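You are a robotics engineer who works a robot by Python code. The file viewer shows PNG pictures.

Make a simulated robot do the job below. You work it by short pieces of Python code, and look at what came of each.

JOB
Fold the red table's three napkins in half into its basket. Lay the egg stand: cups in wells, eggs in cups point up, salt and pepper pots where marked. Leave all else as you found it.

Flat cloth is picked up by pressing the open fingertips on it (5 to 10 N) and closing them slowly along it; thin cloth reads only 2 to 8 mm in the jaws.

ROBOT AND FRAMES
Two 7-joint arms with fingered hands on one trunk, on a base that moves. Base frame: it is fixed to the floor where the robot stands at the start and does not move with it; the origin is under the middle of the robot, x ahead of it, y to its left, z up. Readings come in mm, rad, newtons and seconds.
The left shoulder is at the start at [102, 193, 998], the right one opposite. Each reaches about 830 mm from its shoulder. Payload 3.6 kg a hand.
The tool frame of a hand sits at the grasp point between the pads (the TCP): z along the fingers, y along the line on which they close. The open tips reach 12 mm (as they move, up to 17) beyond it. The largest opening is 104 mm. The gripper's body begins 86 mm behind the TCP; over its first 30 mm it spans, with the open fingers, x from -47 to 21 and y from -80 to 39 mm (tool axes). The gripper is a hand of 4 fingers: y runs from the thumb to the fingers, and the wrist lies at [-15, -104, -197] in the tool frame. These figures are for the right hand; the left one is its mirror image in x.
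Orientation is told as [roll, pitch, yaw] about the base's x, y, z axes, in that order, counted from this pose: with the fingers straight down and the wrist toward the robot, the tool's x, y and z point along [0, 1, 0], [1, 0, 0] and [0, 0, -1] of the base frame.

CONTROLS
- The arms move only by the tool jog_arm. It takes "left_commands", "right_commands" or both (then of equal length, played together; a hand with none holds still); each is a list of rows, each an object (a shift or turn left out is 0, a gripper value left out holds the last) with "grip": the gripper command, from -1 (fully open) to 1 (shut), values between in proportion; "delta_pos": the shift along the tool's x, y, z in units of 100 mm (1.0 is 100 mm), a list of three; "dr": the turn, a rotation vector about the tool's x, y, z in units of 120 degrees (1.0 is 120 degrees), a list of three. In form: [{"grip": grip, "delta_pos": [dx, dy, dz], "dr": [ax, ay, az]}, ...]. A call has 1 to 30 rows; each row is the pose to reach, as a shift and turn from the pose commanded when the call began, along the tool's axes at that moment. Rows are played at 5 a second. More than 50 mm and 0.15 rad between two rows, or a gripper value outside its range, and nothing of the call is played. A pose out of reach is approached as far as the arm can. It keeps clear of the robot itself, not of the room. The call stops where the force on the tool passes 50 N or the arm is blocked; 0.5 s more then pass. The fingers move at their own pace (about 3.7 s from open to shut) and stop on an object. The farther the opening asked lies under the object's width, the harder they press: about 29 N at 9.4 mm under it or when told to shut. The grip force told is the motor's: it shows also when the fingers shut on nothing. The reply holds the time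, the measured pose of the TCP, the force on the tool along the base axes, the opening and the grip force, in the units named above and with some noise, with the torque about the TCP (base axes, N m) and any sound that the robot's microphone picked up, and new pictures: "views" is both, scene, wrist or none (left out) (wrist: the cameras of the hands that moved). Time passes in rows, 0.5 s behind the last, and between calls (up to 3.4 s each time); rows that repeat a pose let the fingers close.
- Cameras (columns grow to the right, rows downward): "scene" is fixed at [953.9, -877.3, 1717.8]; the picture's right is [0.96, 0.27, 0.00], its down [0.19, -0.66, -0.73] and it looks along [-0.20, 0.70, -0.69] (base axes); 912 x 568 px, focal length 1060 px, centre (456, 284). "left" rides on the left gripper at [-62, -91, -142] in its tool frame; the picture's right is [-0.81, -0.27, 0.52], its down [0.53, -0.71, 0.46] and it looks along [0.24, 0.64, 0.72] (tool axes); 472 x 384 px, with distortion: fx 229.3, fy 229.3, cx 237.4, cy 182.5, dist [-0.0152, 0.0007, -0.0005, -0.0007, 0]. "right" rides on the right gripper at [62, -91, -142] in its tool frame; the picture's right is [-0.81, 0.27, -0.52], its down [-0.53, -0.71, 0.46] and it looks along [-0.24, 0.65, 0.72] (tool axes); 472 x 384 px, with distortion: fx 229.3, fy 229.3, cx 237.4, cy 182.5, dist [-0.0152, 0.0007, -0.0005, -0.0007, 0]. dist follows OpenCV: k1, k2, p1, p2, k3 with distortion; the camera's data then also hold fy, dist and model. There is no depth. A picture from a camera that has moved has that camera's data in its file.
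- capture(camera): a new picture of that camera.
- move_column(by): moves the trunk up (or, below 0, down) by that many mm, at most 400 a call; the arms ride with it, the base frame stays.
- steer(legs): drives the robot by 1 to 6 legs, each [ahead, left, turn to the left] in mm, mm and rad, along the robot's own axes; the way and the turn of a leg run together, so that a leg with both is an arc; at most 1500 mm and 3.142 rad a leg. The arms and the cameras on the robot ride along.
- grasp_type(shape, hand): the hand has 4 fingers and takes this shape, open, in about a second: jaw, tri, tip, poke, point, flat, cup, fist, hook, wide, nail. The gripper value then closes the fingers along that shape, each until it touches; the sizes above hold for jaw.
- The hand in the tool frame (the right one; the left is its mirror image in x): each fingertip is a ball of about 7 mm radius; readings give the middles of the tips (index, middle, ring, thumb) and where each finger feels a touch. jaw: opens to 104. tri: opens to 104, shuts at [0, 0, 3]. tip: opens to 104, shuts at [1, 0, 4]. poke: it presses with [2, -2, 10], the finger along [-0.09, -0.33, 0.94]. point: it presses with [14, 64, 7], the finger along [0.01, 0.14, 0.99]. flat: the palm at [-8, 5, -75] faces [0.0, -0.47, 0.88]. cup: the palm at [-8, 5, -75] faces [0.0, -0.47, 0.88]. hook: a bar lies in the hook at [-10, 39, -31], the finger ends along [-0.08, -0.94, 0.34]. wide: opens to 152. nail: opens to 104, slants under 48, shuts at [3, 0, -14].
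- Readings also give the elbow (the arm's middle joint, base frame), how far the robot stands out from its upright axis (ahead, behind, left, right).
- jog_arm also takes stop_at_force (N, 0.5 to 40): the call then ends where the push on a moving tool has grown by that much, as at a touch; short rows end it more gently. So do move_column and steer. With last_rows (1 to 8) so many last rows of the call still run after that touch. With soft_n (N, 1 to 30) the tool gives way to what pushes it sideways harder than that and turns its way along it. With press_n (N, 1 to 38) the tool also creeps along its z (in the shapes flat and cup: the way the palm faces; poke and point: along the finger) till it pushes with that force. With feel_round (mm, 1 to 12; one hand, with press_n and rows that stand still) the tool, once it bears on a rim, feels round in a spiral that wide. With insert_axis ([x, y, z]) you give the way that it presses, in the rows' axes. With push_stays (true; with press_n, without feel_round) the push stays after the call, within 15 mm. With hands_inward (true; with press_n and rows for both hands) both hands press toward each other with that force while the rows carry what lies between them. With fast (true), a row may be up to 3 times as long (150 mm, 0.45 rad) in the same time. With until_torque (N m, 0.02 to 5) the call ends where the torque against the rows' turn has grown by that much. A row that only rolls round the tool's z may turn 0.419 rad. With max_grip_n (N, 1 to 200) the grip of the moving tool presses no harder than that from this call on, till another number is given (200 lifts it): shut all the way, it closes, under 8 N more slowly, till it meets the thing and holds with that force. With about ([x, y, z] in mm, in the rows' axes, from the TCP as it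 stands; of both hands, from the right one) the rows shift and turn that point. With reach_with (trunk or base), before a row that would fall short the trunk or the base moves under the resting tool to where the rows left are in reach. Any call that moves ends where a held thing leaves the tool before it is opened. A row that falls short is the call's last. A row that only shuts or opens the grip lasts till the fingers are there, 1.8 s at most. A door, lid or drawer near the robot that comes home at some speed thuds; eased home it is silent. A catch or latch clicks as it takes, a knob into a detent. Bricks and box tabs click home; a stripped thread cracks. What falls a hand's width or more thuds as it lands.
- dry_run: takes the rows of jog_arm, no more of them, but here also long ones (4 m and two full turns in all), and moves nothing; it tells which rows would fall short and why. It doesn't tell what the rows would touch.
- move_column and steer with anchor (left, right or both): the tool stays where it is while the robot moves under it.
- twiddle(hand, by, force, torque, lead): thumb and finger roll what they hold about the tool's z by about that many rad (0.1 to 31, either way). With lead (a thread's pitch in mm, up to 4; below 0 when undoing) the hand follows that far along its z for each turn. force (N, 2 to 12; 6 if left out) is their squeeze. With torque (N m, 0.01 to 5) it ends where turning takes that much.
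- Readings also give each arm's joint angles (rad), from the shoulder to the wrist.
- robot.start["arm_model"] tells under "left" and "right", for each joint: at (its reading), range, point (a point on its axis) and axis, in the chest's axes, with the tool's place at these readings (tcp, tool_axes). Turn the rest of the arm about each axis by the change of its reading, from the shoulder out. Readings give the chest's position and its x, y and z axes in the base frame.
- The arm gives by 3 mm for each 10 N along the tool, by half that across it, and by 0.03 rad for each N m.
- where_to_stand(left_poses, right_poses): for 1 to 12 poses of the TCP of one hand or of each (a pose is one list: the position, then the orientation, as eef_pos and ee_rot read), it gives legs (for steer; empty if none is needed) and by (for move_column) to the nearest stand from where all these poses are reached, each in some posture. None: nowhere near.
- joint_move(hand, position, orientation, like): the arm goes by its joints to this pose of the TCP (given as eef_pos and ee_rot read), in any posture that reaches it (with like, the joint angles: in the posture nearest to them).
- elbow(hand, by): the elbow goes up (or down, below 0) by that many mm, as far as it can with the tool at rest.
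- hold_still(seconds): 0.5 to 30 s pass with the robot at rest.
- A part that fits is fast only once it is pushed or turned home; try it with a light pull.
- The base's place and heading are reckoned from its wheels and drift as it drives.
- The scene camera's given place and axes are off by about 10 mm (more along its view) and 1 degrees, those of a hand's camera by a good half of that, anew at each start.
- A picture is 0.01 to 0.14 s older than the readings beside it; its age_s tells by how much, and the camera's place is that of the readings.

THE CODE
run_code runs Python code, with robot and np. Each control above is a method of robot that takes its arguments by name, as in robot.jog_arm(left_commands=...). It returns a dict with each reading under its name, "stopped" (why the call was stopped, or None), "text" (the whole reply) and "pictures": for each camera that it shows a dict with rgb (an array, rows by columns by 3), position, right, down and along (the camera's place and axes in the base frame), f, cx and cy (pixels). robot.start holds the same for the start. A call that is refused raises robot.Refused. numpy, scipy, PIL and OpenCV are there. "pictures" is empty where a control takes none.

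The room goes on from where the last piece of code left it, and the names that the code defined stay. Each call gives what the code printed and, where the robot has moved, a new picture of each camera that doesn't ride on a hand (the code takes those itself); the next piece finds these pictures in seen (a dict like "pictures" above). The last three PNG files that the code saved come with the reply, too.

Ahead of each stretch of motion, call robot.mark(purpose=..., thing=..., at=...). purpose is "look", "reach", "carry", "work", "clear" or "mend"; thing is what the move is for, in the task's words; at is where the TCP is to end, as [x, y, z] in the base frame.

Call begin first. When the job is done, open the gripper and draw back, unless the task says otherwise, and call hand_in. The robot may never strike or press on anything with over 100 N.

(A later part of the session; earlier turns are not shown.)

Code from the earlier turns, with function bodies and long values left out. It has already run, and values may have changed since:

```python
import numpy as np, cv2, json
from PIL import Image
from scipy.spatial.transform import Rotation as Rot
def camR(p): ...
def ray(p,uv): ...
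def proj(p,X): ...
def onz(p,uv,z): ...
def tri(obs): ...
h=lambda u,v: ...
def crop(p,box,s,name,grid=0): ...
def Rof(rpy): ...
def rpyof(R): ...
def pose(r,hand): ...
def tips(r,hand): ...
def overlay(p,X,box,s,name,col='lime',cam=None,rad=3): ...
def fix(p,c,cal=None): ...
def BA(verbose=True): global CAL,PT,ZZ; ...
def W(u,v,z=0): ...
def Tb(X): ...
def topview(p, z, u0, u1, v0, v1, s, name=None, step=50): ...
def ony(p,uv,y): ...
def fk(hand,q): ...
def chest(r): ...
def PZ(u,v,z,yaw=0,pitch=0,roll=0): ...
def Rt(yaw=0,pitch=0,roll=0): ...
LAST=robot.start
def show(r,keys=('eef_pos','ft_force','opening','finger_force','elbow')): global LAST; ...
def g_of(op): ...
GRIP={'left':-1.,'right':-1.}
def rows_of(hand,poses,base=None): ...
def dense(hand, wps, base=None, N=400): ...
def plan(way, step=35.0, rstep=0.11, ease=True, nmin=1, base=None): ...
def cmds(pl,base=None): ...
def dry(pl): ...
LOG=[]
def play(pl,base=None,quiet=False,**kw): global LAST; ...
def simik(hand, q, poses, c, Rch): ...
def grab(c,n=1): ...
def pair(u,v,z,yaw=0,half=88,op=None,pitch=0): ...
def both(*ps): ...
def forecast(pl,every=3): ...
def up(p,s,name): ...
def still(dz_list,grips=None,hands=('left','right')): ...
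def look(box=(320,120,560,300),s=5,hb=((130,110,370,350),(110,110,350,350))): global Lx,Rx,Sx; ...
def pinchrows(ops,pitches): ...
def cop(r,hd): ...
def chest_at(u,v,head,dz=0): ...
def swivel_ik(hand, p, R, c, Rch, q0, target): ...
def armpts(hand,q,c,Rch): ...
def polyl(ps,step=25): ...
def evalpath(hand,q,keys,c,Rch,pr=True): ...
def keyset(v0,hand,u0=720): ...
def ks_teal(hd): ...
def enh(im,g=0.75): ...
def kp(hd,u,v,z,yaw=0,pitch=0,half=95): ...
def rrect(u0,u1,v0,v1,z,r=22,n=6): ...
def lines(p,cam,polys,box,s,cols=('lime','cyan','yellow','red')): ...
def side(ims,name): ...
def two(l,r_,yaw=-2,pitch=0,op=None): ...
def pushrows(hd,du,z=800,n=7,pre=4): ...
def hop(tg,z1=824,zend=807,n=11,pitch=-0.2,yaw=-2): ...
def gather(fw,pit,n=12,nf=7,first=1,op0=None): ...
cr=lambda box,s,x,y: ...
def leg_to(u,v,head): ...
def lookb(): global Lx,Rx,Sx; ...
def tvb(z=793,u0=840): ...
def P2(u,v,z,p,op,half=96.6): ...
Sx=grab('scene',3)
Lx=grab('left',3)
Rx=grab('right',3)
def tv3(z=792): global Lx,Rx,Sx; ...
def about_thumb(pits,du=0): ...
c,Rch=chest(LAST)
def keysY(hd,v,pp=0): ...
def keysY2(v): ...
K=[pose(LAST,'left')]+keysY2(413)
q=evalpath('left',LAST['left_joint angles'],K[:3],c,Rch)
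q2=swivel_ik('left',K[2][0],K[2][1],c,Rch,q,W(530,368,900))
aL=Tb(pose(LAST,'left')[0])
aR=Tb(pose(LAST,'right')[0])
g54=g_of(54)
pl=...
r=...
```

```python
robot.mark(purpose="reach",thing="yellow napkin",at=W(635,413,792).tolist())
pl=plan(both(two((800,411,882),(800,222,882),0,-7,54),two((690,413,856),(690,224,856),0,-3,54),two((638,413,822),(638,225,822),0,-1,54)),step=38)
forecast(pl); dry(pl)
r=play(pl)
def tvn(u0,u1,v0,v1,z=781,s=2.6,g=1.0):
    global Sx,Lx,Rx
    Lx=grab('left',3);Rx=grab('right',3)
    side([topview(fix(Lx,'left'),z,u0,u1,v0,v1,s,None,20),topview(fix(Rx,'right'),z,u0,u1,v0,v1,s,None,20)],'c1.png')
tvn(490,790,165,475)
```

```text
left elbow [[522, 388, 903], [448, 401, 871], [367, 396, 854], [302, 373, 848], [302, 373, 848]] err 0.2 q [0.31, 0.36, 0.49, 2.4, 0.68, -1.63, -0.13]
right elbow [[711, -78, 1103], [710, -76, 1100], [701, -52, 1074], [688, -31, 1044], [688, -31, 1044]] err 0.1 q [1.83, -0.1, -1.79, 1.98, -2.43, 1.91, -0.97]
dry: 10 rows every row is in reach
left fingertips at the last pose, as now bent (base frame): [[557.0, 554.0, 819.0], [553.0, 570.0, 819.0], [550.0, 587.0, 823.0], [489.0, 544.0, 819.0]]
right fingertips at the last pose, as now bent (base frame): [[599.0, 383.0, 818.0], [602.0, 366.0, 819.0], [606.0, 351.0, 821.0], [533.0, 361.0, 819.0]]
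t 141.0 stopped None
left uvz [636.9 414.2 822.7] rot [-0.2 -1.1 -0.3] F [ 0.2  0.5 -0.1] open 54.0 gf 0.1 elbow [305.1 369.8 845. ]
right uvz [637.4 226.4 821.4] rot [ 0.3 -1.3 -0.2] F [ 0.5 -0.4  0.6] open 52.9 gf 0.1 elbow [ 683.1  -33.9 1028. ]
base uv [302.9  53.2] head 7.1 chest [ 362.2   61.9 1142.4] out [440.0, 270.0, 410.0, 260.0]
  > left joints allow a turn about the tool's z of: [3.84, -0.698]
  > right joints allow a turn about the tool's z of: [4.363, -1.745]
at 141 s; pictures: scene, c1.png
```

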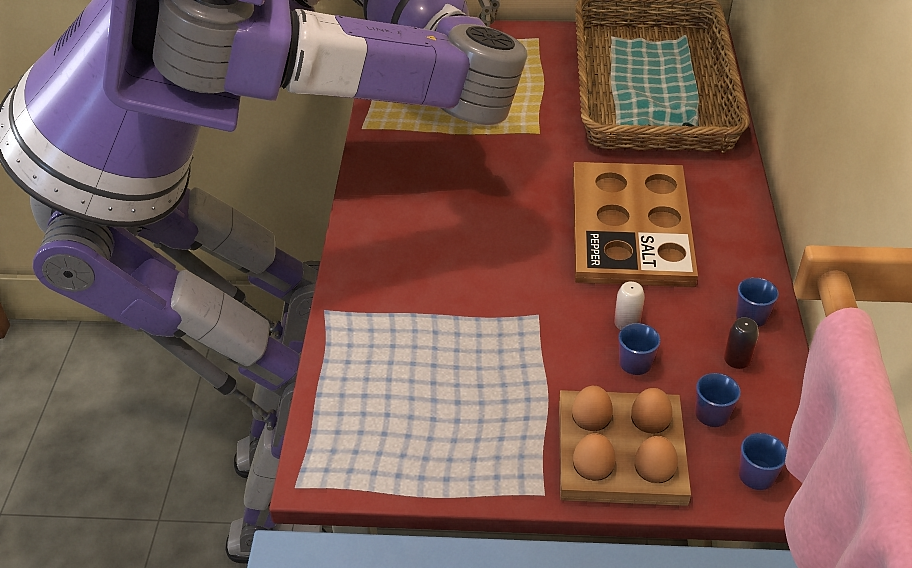

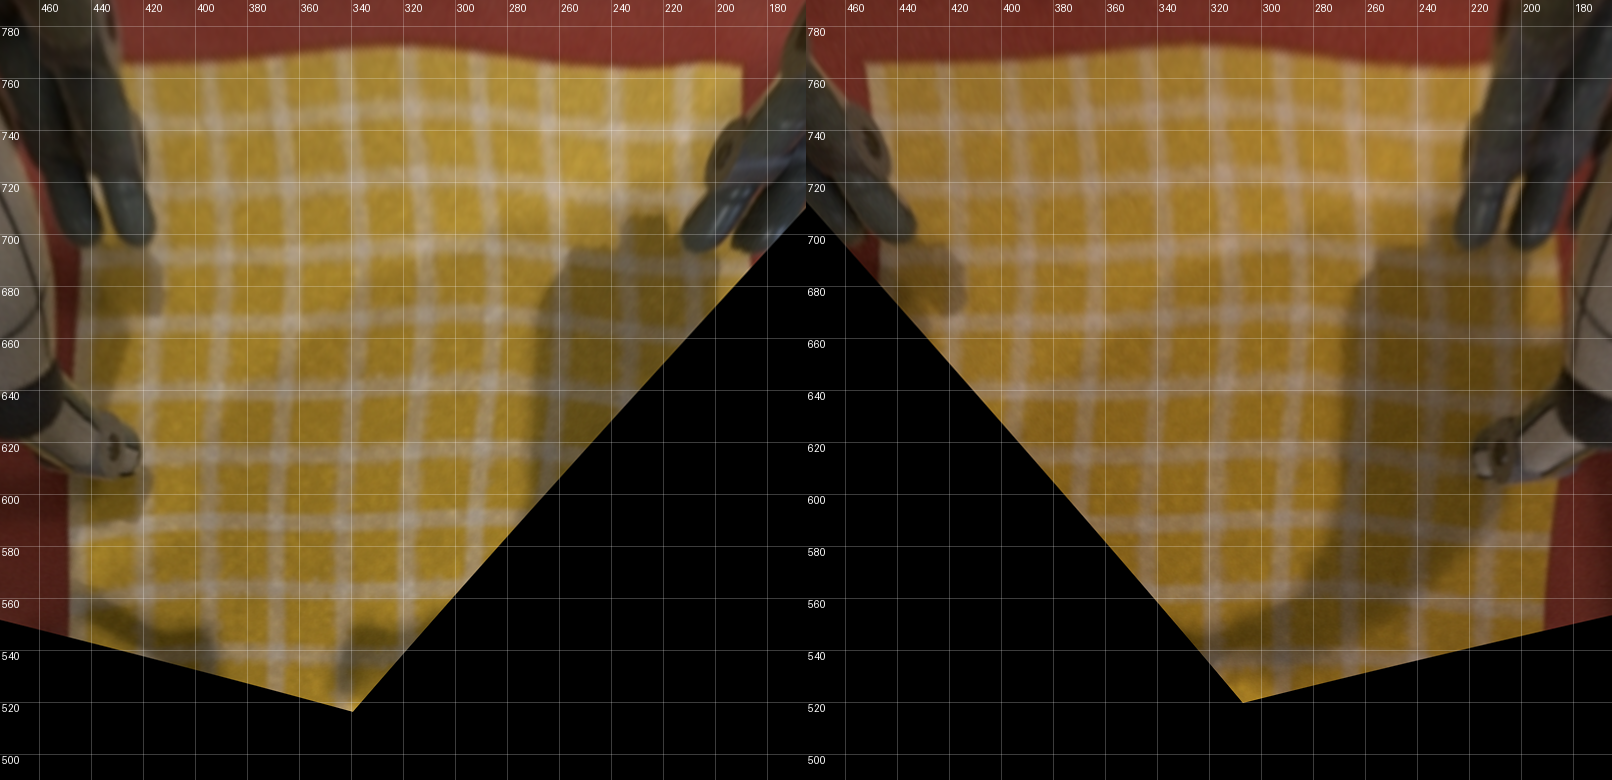

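```python
w=both(two((635.5,412,808),(634.5,223,808),0,-0.9,54),two((635.5,412,798),(634.5,223,798),0,-0.9,54),two((635.5,412,794.5),(634.5,223,794.5),0,-0.9,54))
r=play(w,quiet=True)
if not r['stopped']:
    r=play(both(*[two((635.5,412,791.5),(634.5,223,791.5),0,-0.9,54)]*5),press_n=8)
    for hd in('left','right'): print(hd,cop(r,hd),Tb(tips(r,hd)).round(1).tolist())
tvn(490,790,165,475)
```

```text
t 143.4 stopped None
left uvz [635.9 411.5 792.1] rot [ 0.1 -0.8  0. ] F [ 0.1 -0.1  6.5] open 54.0 gf 0.3 elbow [289.  354.2 843. ]
right uvz [634.3 223.  792.3] rot [ 0.4 -0.5 -0.2] F [ 0.6 -0.4  7.5] open 53.5 gf 0.0 elbow [ 673.9  -42.  1001. ]
base uv [302.9  53.2] head 7.1 chest [ 361.6   61.4 1143.3] out [440.0, 270.0, 400.0, 260.0]
  > left_touch: [-, -, -, [-3.8, -39.2, 12.2]]
  > left joints allow a turn about the tool's z of: [3.84, -0.524]
  > right joints allow a turn about the tool's z of: [5.061, -1.745]
left -27.4 [[669.9, 406.3, 789.3], [669.7, 422.5, 788.5], [670.1, 439.9, 792.8], [601.6, 411.4, 789.4]]
right -40.8 [[668.9, 229.0, 789.1], [667.8, 211.6, 788.7], [668.5, 196.6, 790.9], [600.0, 221.7, 789.1]]
at 143 s; pictures: scene, c1.png
```

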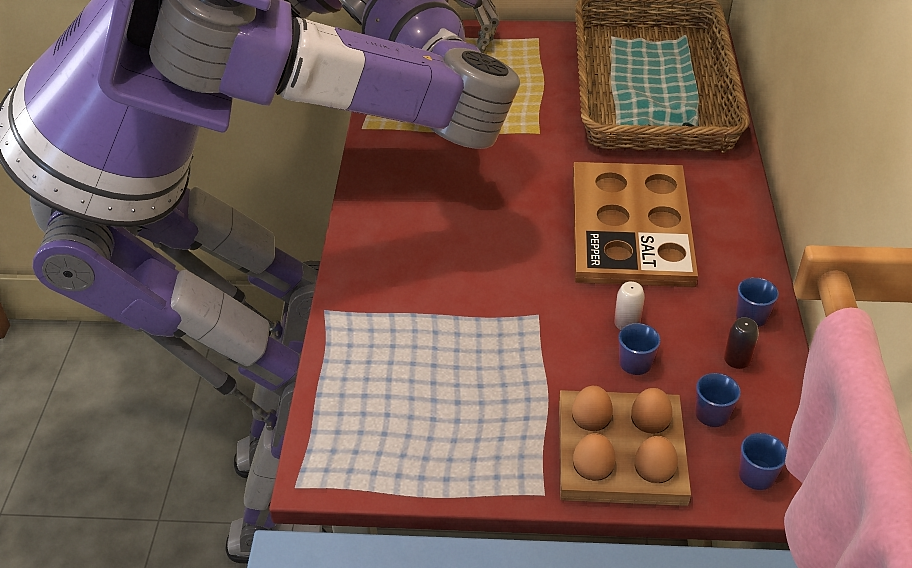

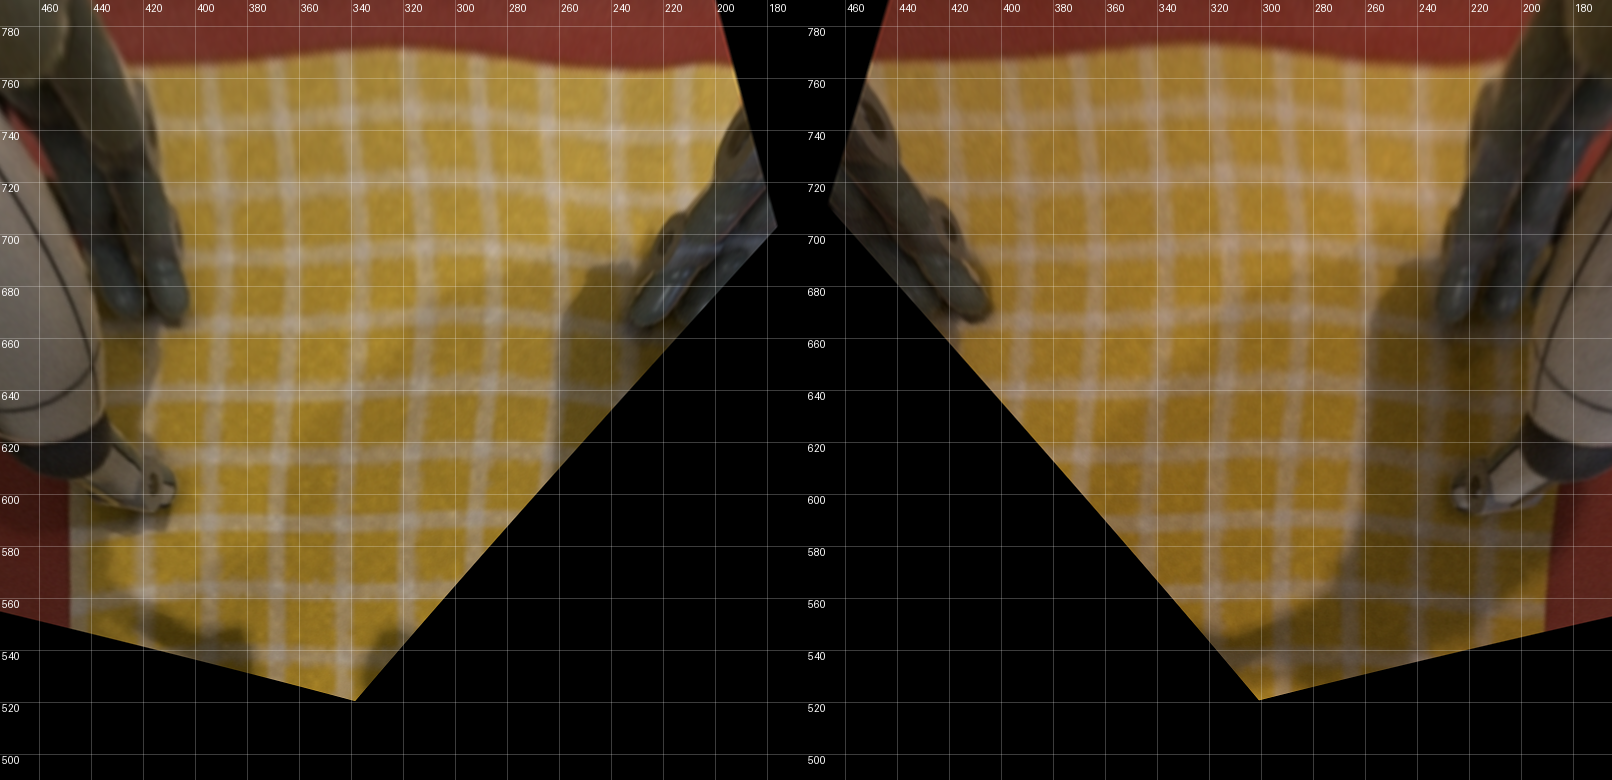

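```python
robot.mark(purpose="work",thing="yellow napkin",at=W(657,412,792).tolist())
def gat(fw,pit,n=15,nf=10): return [dict(grip=1.,delta_pos=[0,fw*min(1,(i+1)/nf)/100,0],dr=[pit/120,0,0]) for i in range(n)]
print(Rot.from_matrix(Rt(0,0).T@Rt(0,1)).as_rotvec(degrees=True))
r=robot.jog_arm(left_commands=gat(22,0.1),right_commands=gat(22,0.3),press_n=8,max_grip_n=7); LOG.append(r); GRIP.update(left=1.,right=1.); show(r)
for hd in('left','right'): print(hd,cop(r,hd),Tb(tips(r,hd)).round(1).tolist())
tvn(490,790,165,475)
a=enh(crop(Lx,(130,60,472,384),3,None),.8);b=enh(crop(Rx,(0,60,342,384),3,None),.8);side([a,b],'c2.png')
```

```text
[1. 0. 0.]
t 146.9 stopped None
left uvz [657.4 410.7 791.9] rot [ 0. -1.  0.] F [-1.6 -2.6  7.8] open 3.2 gf 7.3 elbow [308.8 359.7 841. ]
right uvz [656.7 224.  792.4] rot [ 0.5 -0.6 -0.1] F [1.6 1.3 9. ] open 2.7 gf 7.3 elbow [ 680.   -50.6 1008. ]
base uv [303.   53.1] head 7.1 chest [ 361.4   61.3 1143.3] out [440.0, 270.0, 400.0, 260.0]
  > left_touch: [-, -, -, [-5.3, -23.2, 11.6]]
  > left joints allow a turn about the tool's z of: [3.84, -0.698]
  > right joints allow a turn about the tool's z of: [5.061, -1.745]
left -8.9 [[659.4, 404.8, 787.2], [653.8, 422.2, 788.7], [658.2, 439.0, 791.5], [637.6, 409.4, 788.9]]
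right -19.2 [[651.3, 229.0, 790.7], [657.6, 212.7, 788.5], [655.2, 196.6, 792.3], [636.8, 225.5, 790.4]]
at 147 s; pictures: scene, c1.png
```

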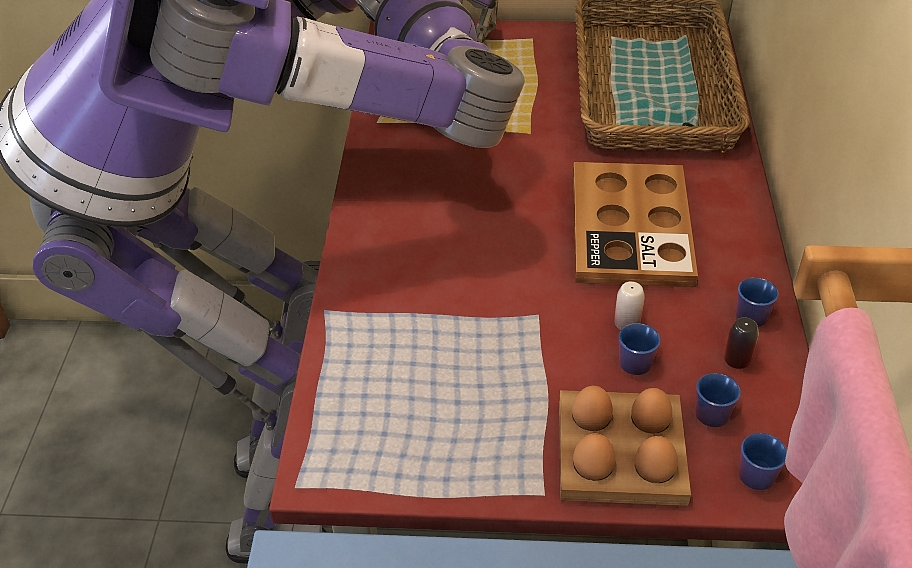

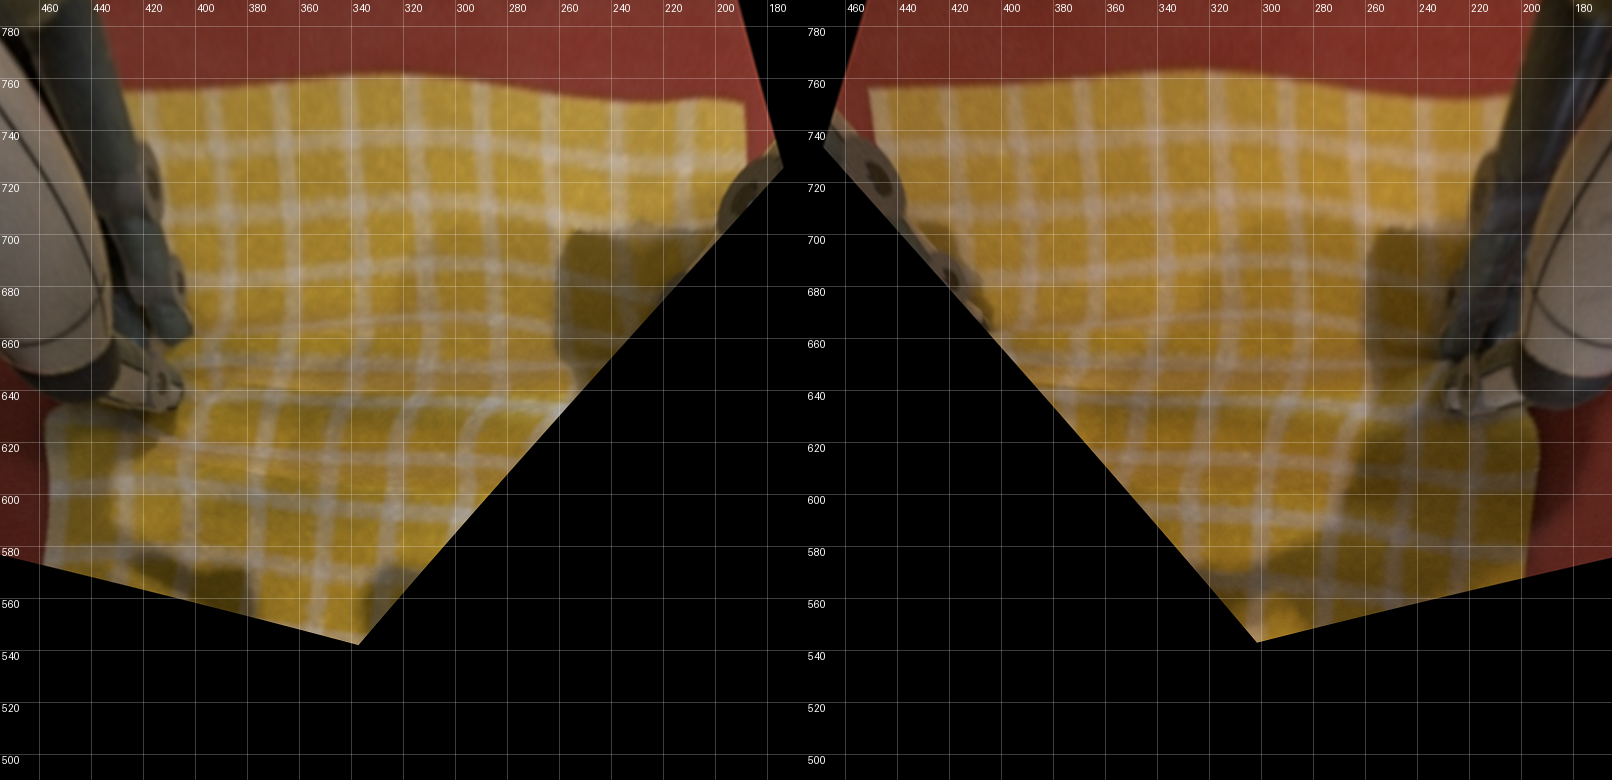

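View c2.png

```text
The path c2.png is not an absolute path, it should start with `/`. Maybe you meant /c2.png?
```

```python
a=enh(crop(Lx,(170,130,472,384),3,None),.8);b=enh(crop(Rx,(0,130,302,384),3,None),.8)
im=Image.new('RGB',(a.width*2,a.height));im.paste(a,(0,0));im.paste(b,(a.width,0));im.save('d1.png')
```

```text
at 147 s; pictures: d1.png
```

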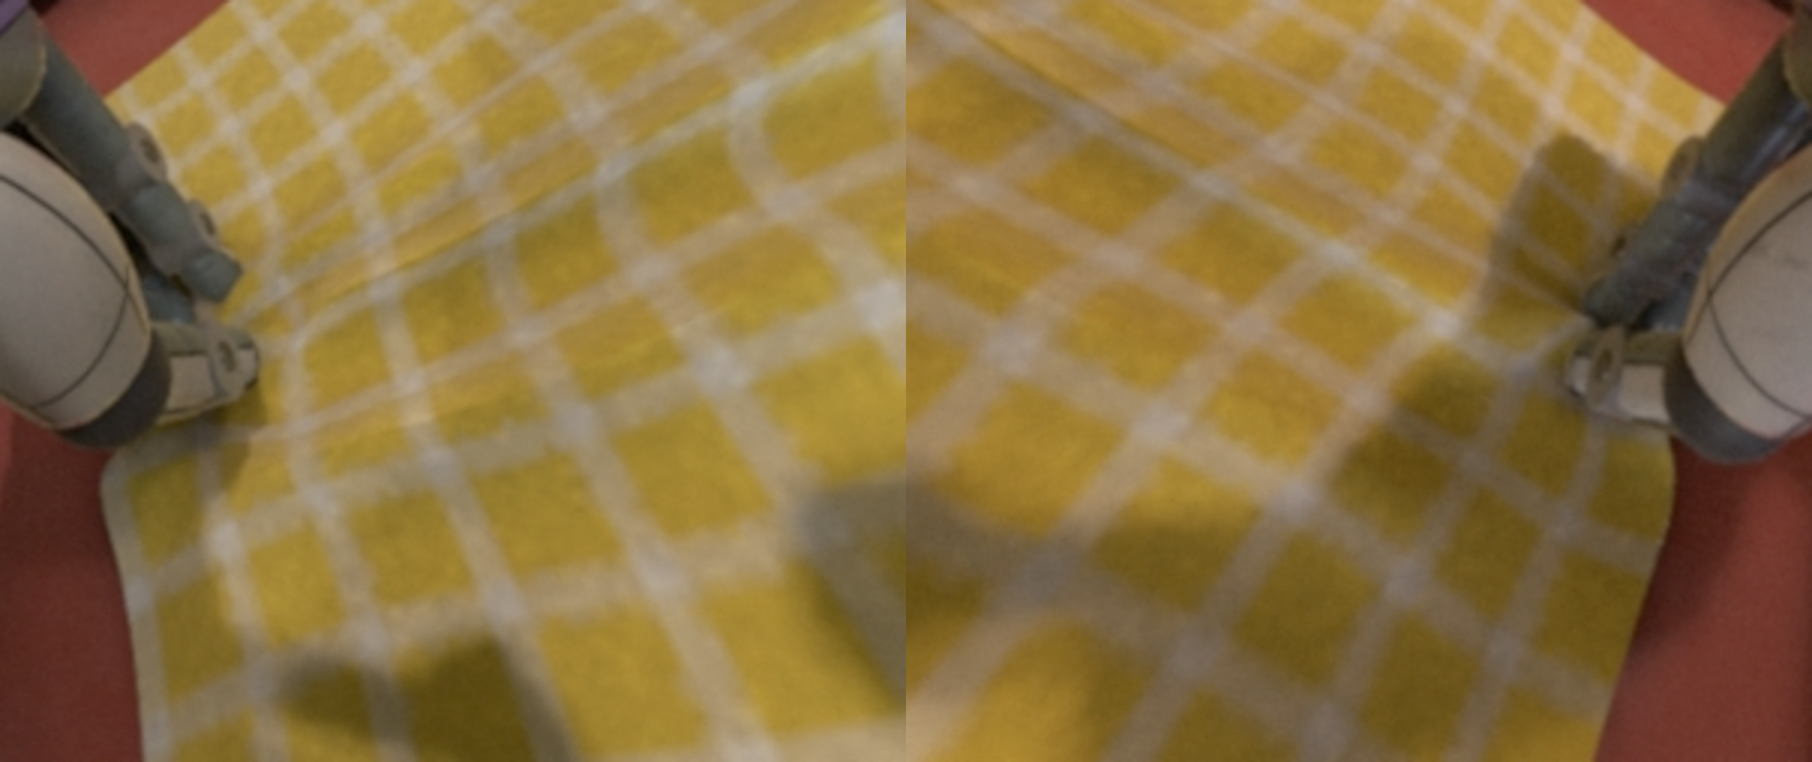

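```python
robot.mark(purpose="carry",thing="yellow napkin",at=W(995,405,818).tolist())
w=both(*[two((657+du,411,z),(657+du,224,z),0,pt,None) for du,z,pt in[(0,798,-1),(1,806,-1.5),(3,815,-2.5),(5,824,-3.5),(7,830,-4)]])
r=play(w)
def hv(name='d1.png',g=.8,top=60):
    global Lx,Rx
    Lx=grab('left',3);Rx=grab('right',3)
    a=enh(crop(Lx,(170,top,472,384),3,None),g);b=enh(crop(Rx,(0,top,302,384),3,None),g)
    im=Image.new('RGB',(a.width*2,a.height));im.paste(a,(0,0));im.paste(b,(a.width,0));im.save(name)
hv()
```

```text
t 148.2 stopped stopped in row 4 (left hand): the held thing left the tool; the commanded pose is now the measured one
left uvz [661.4 412.1 818.9] rot [ 0.1 -3.3  0.2] F [-0.1  0.5 -0.2] open 0.0 gf 7.3 elbow [316.8 367.  843. ]
right uvz [661.1 223.2 818.5] rot [-0.1 -3.  -0.1] F [ 0.7 -0.7  0.4] open 0.0 gf 7.2 elbow [ 684.4  -45.5 1023. ]
base uv [302.9  53.2] head 7.1 chest [ 362.1   61.9 1143.3] out [440.0, 270.0, 400.0, 260.0]
  > left joints allow a turn about the tool's z of: [3.84, -0.698]
  > right joints allow a turn about the tool's z of: [4.538, -1.745]
  > stopped in row 4 (left hand): the held thing left the tool; the commanded pose is now the measured one
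at 148 s; pictures: scene, d1.png
```

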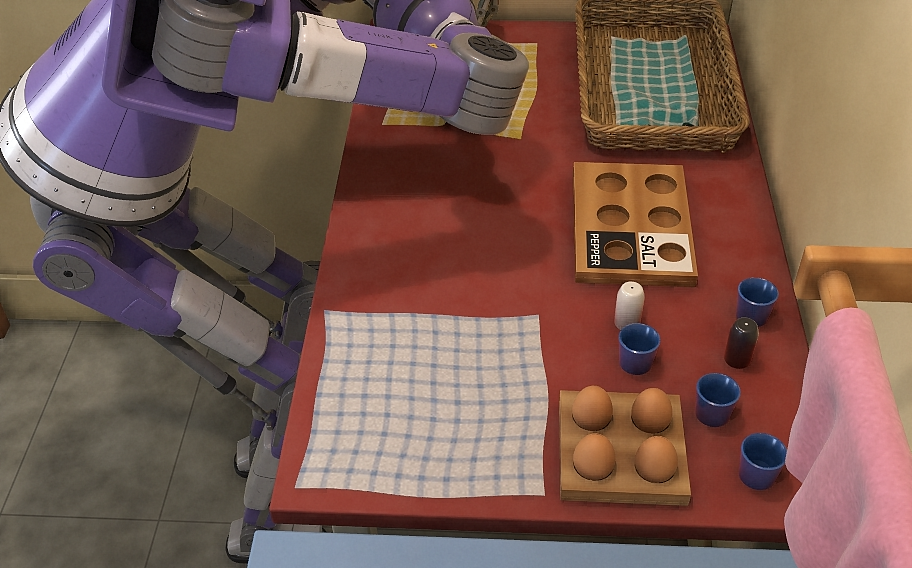

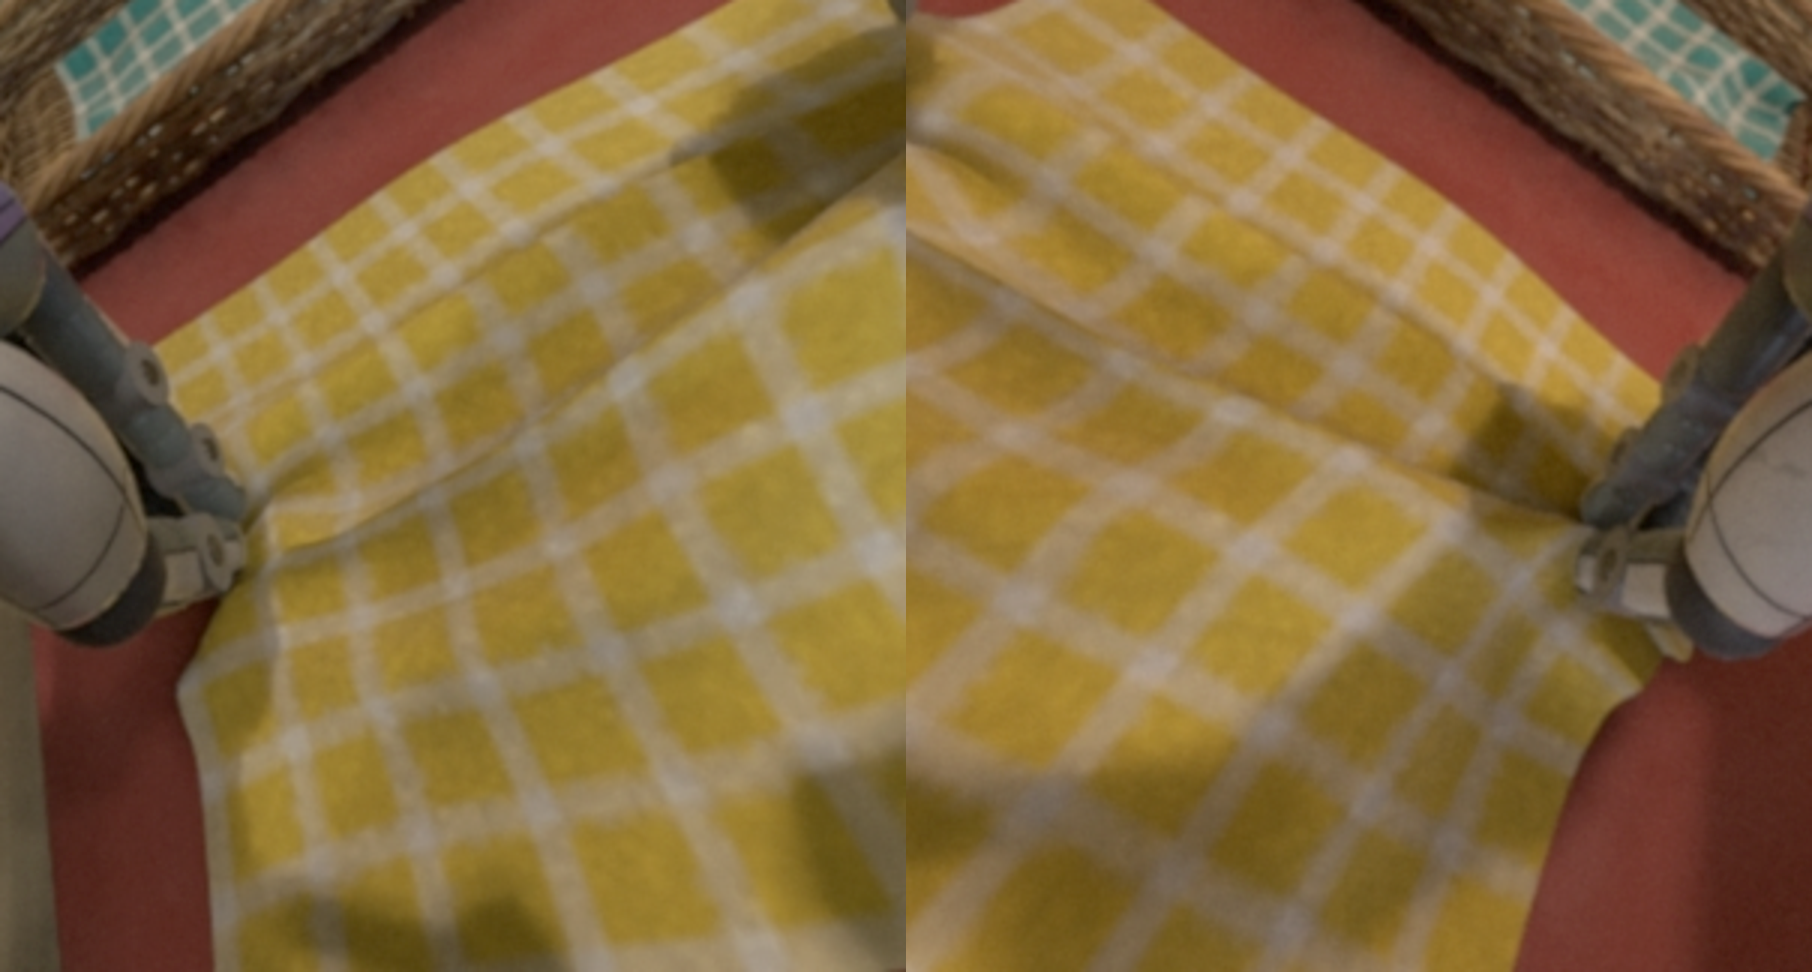

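```python
side([topview(fix(Lx,'left'),781,490,790,165,475,2.6,None,20),topview(fix(Rx,'right'),781,490,790,165,475,2.6,None,20)],'c1.png')
a=enh(crop(Lx,(190,190,310,310),7,None),.7);b=enh(crop(Rx,(165,190,285,310),7,None),.7)
im=Image.new('RGB',(a.width*2,a.height));im.paste(a,(0,0));im.paste(b,(a.width,0));im.save('d2.png')
for hd in('left','right'): print(hd,np.array(LAST[hd+'_fingertips']).tolist())
Sx=grab('scene',3); crop(Sx,(350,0,570,150),5,'d3.png')
```

```text
left [[-5.6, -3.7, 1.7], [11.6, -3.1, 1.7], [28.3, 0.8, 0.4], [-0.2, -12.1, 1.6]]
right [[4.8, -2.2, 1.3], [-10.6, -3.2, 2.7], [-27.2, 0.1, 0.1], [0.9, -16.0, 2.3]]
at 148 s; pictures: c1.png, d2.png, d3.png
```

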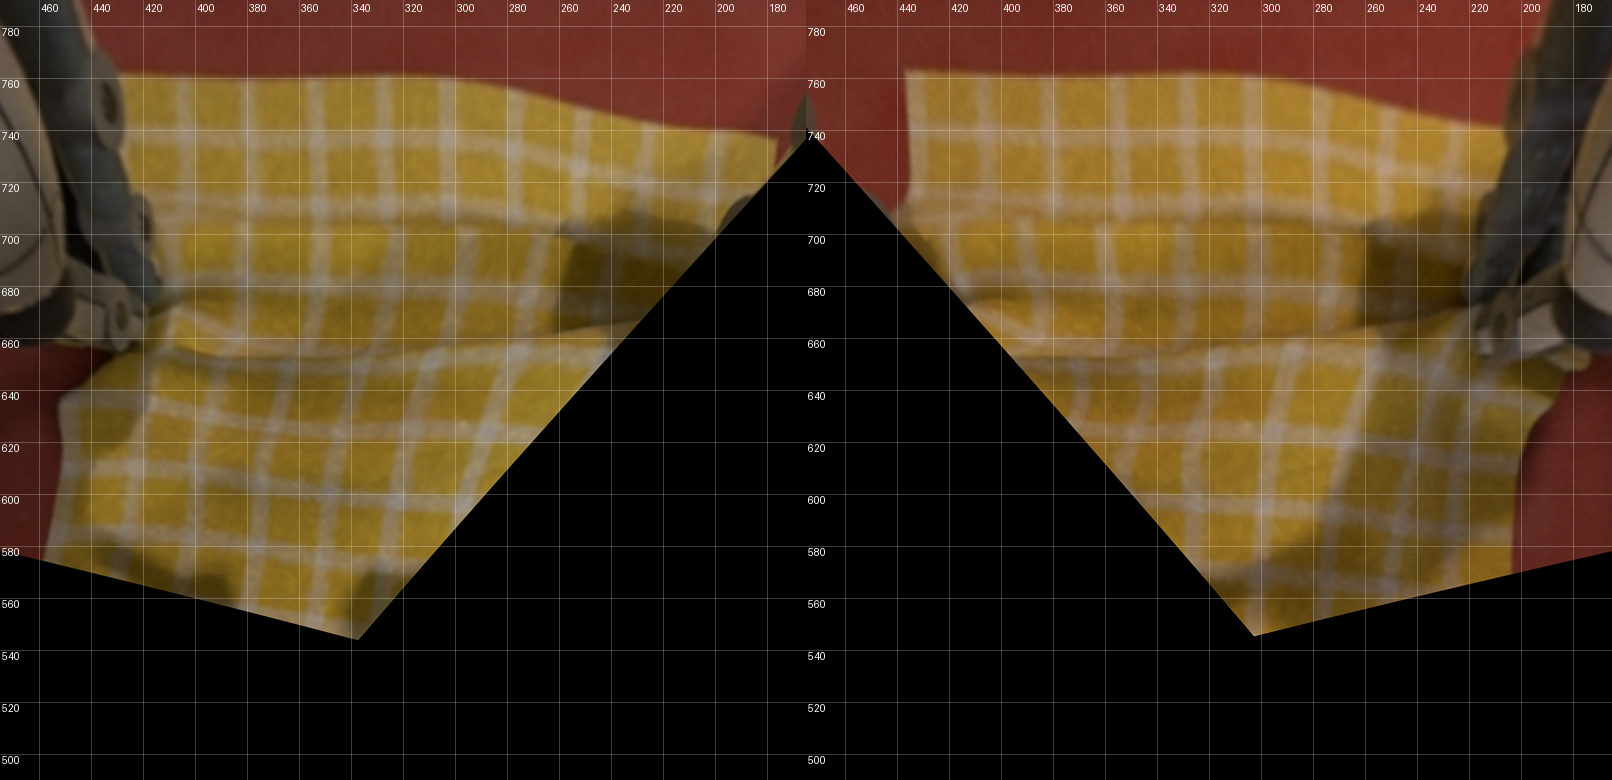

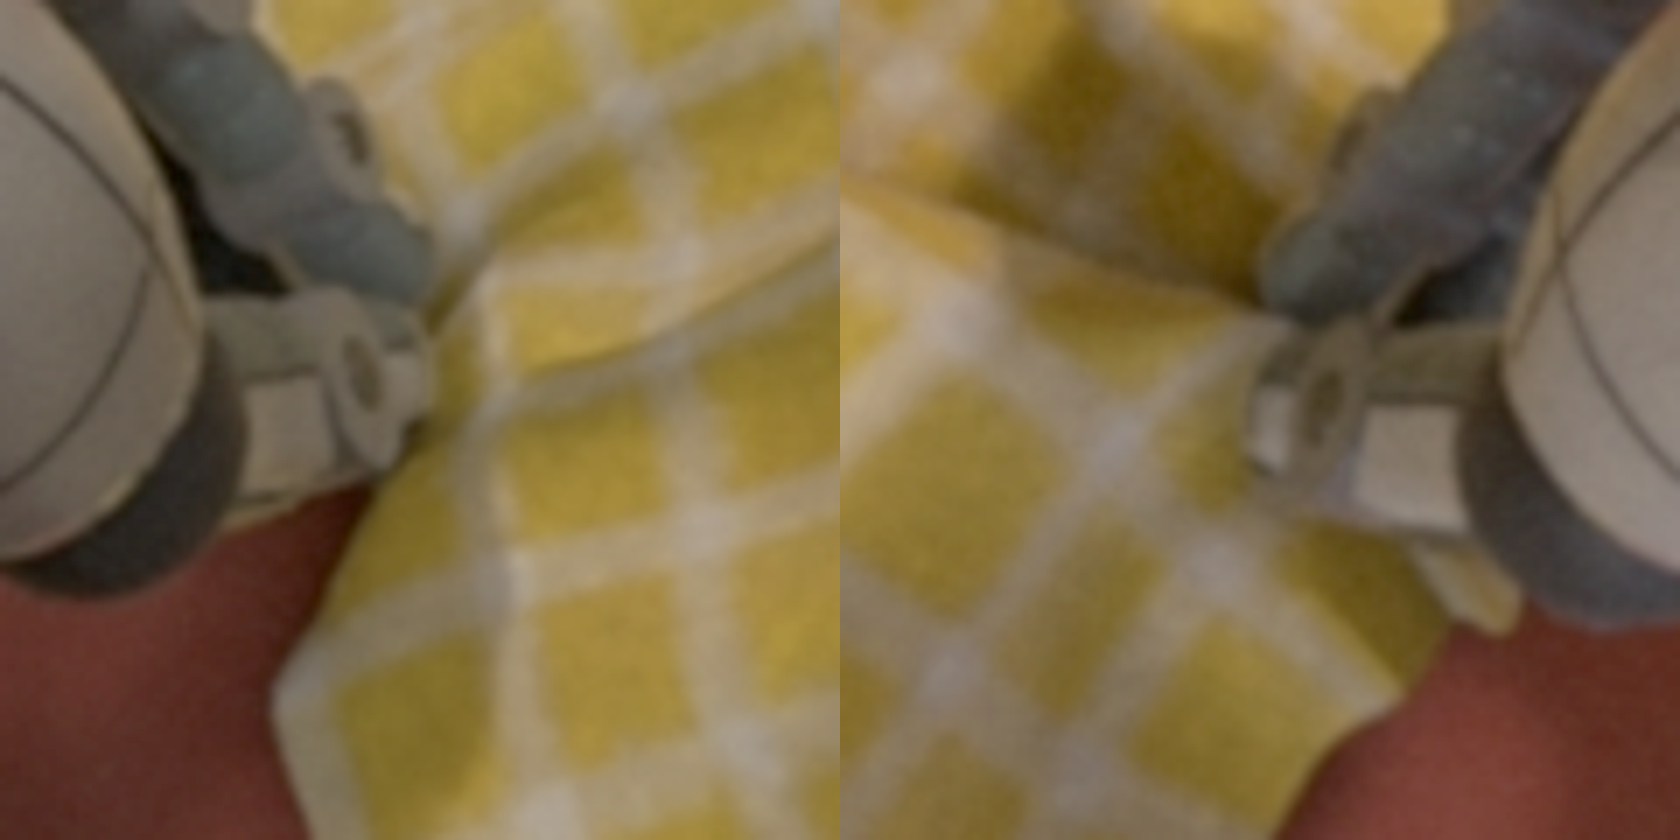

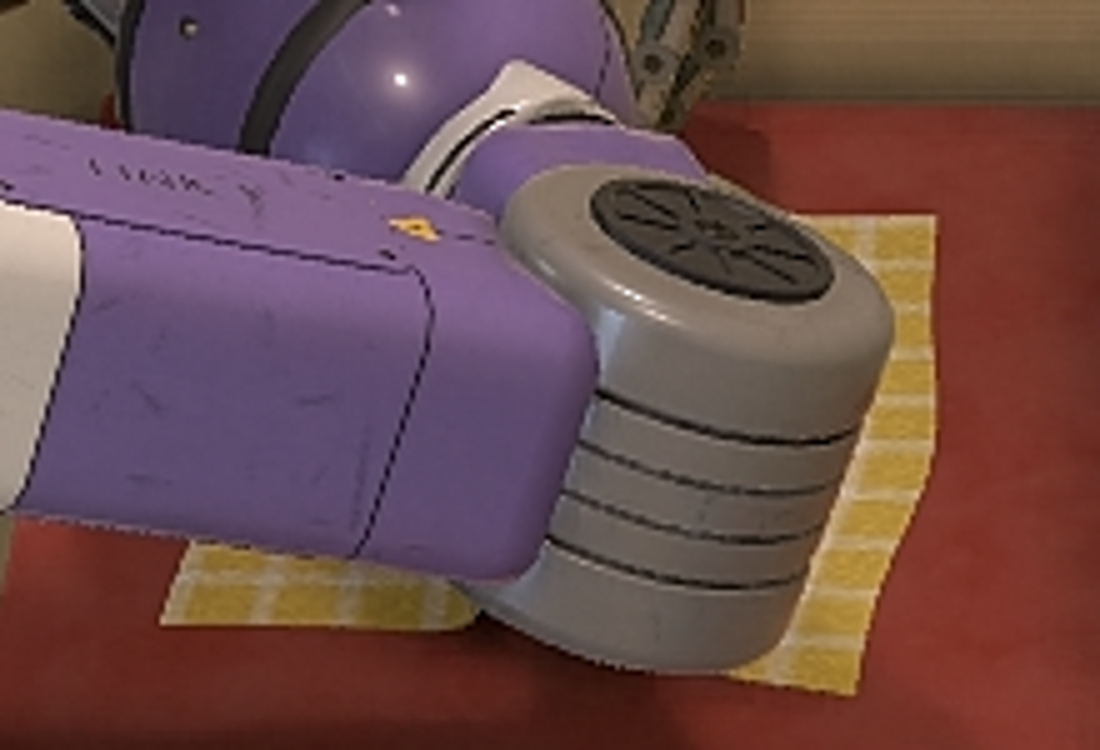

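```python
pl=plan(both(two((672,411,850),(672,223,850),0,-6),two((710,410,897),(710,222,897),0,-10),two((765,408,927),(765,220,927),0,-12)),step=18)
forecast(pl); dry(pl)
r=play(pl)
hv(top=60)
```

```text
left elbow [[321, 369, 843], [354, 385, 848], [397, 400, 858], [437, 407, 871], [441, 407, 873]] err 0.1 q [0.81, 0.44, 0.27, 2.23, 0.61, -1.69, 0.0]
right elbow [[686, -45, 1028], [695, -46, 1054], [703, -56, 1079], [709, -70, 1096], [709, -71, 1097]] err 0.1 q [1.99, 0.04, -1.59, 1.89, -2.5, 1.88, -1.31]
dry: 11 rows every row is in reach
left fingertips at the last pose, as now bent (base frame): [[646.0, 569.0, 924.0], [643.0, 586.0, 924.0], [642.0, 603.0, 927.0], [636.0, 573.0, 922.0]]
right fingertips at the last pose, as now bent (base frame): [[689.0, 397.0, 924.0], [693.0, 382.0, 923.0], [699.0, 367.0, 927.0], [677.0, 390.0, 922.0]]
t 150.9 stopped None
left uvz [764.7 408.2 927. ] rot [  0.1 -11.7   0. ] F [0.3 0.3 0. ] open 0.0 gf 2.7 elbow [439.1 409.6 875. ]
right uvz [765.2 220.1 926.7] rot [ -0.  -12.1  -0.1] F [ 0.5 -0.4  0.6] open 0.0 gf 6.7 elbow [ 708.5  -64.7 1156. ]
base uv [302.9  53.2] head 7.1 chest [ 361.8   61.9 1144.7] out [540.0, 270.0, 400.0, 260.0]
  > left joints allow a turn about the tool's z of: [3.665, -0.873]
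  > right joints allow a turn about the tool's z of: [1.571, -1.396]
at 152 s; pictures: scene, d1.png
```

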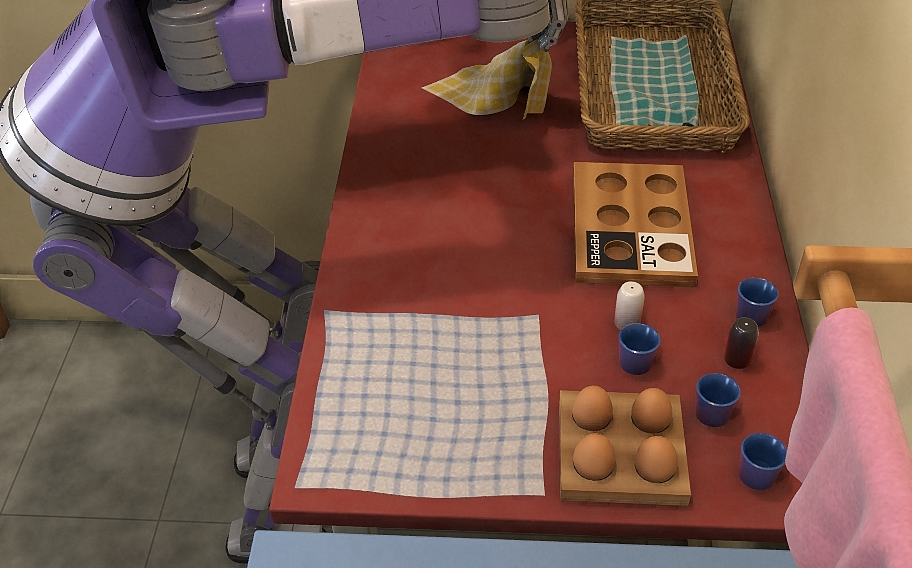

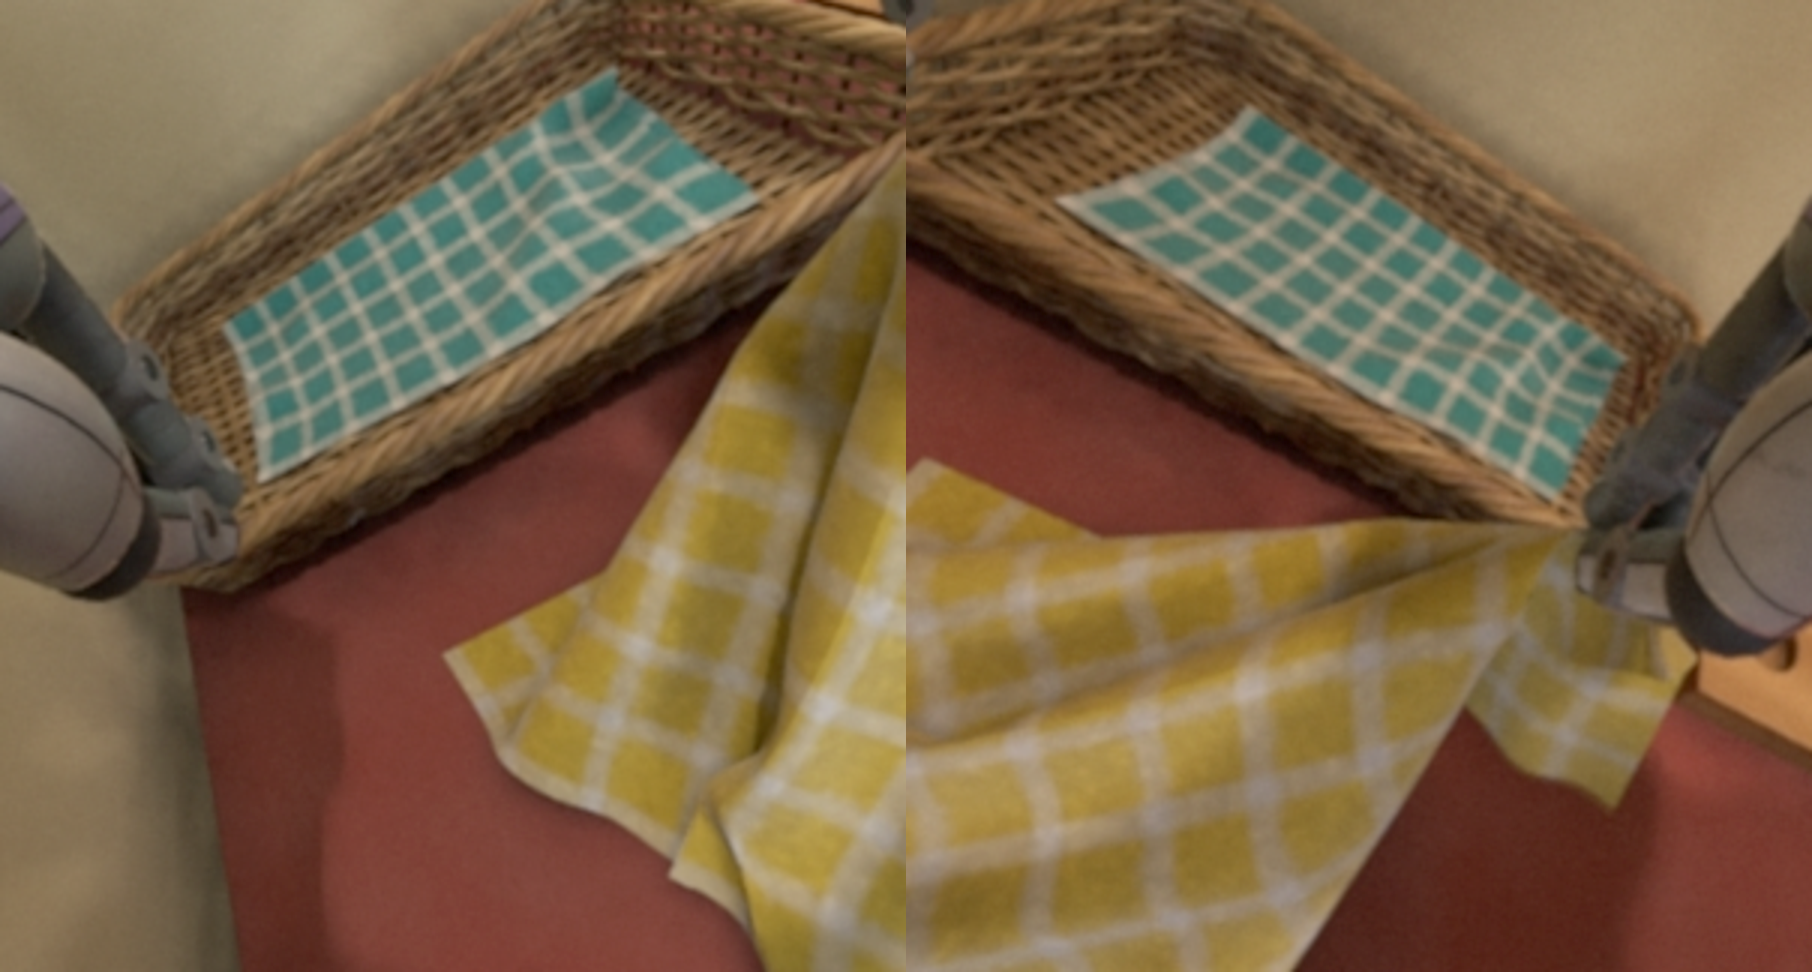

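```python
Sx=grab('scene',3); crop(Sx,(400,10,590,140),7,'d3.png')
side([topview(fix(Lx,'left'),783,560,840,150,460,2.6,None,20),topview(fix(Rx,'right'),783,560,840,150,460,2.6,None,20)],'c1.png')
a=enh(crop(Lx,(0,0,472,384),2,None),.8);b=enh(crop(Rx,(0,0,472,384),2,None),.8)
im=Image.new('RGB',(a.width*2,a.height));im.paste(a,(0,0));im.paste(b,(a.width,0));im.save('d2.png')
print(LAST['text'])
```

```text
time: 150.9
left_eef_pos: [647.9, 575.9, 927.0]
left_ee_rot: [0.002, -0.204, 0.237]
left_ft_force: [0.2, 0.4, 0.0]
left_wrist_torque: [-0.03, 0.02, -0.04]
left_opening: 0.0
left_finger_force: 2.7
left_shape: jaw
left_fingertips: [[-6.3, 1.9, 2.9], [10.7, 2.8, 4.2], [28.1, 3.3, -0.8], [1.1, -8.7, 3.9]]
left_joint angles: [0.808, 0.45, 0.264, 2.229, 0.611, -1.689, 0.01]
left_elbow: [331.0, 501.0, 875.0]
right_eef_pos: [692.4, 393.2, 926.7]
right_ee_rot: [0.0, -0.211, 0.234]
right_ft_force: [0.6, -0.3, 0.6]
right_wrist_torque: [-0.01, 0.12, 0.05]
right_opening: 0.0
right_finger_force: 6.7
right_shape: jaw
right_fingertips: [[4.8, -2.2, 1.3], [-10.6, -3.2, 2.7], [-27.2, 0.1, 0.1], [0.9, -16.0, 2.3]]
right_joint angles: [2.19, 0.012, -1.761, 1.887, -2.325, 1.738, -1.138]
right_elbow: [704.0, 103.0, 1156.0]
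left joints allow a turn about the tool's z of: [3.665, -0.873]
right joints allow a turn about the tool's z of: [1.571, -1.396]
trunk travel left (down, up): [-366.0, 170.0]
robot x, y, heading: [282.0, 122.6, 0.361]
stands out: [540.0, 270.0, 400.0, 260.0]
chest position: [337.2, 144.9, 1144.7]
chest axes: [[0.8062, 0.3028, -0.5082], [-0.3517, 0.9361, 0.0], [0.4758, 0.1788, 0.8612]]
at 152 s; pictures: d3.png, c1.png, d2.png
```

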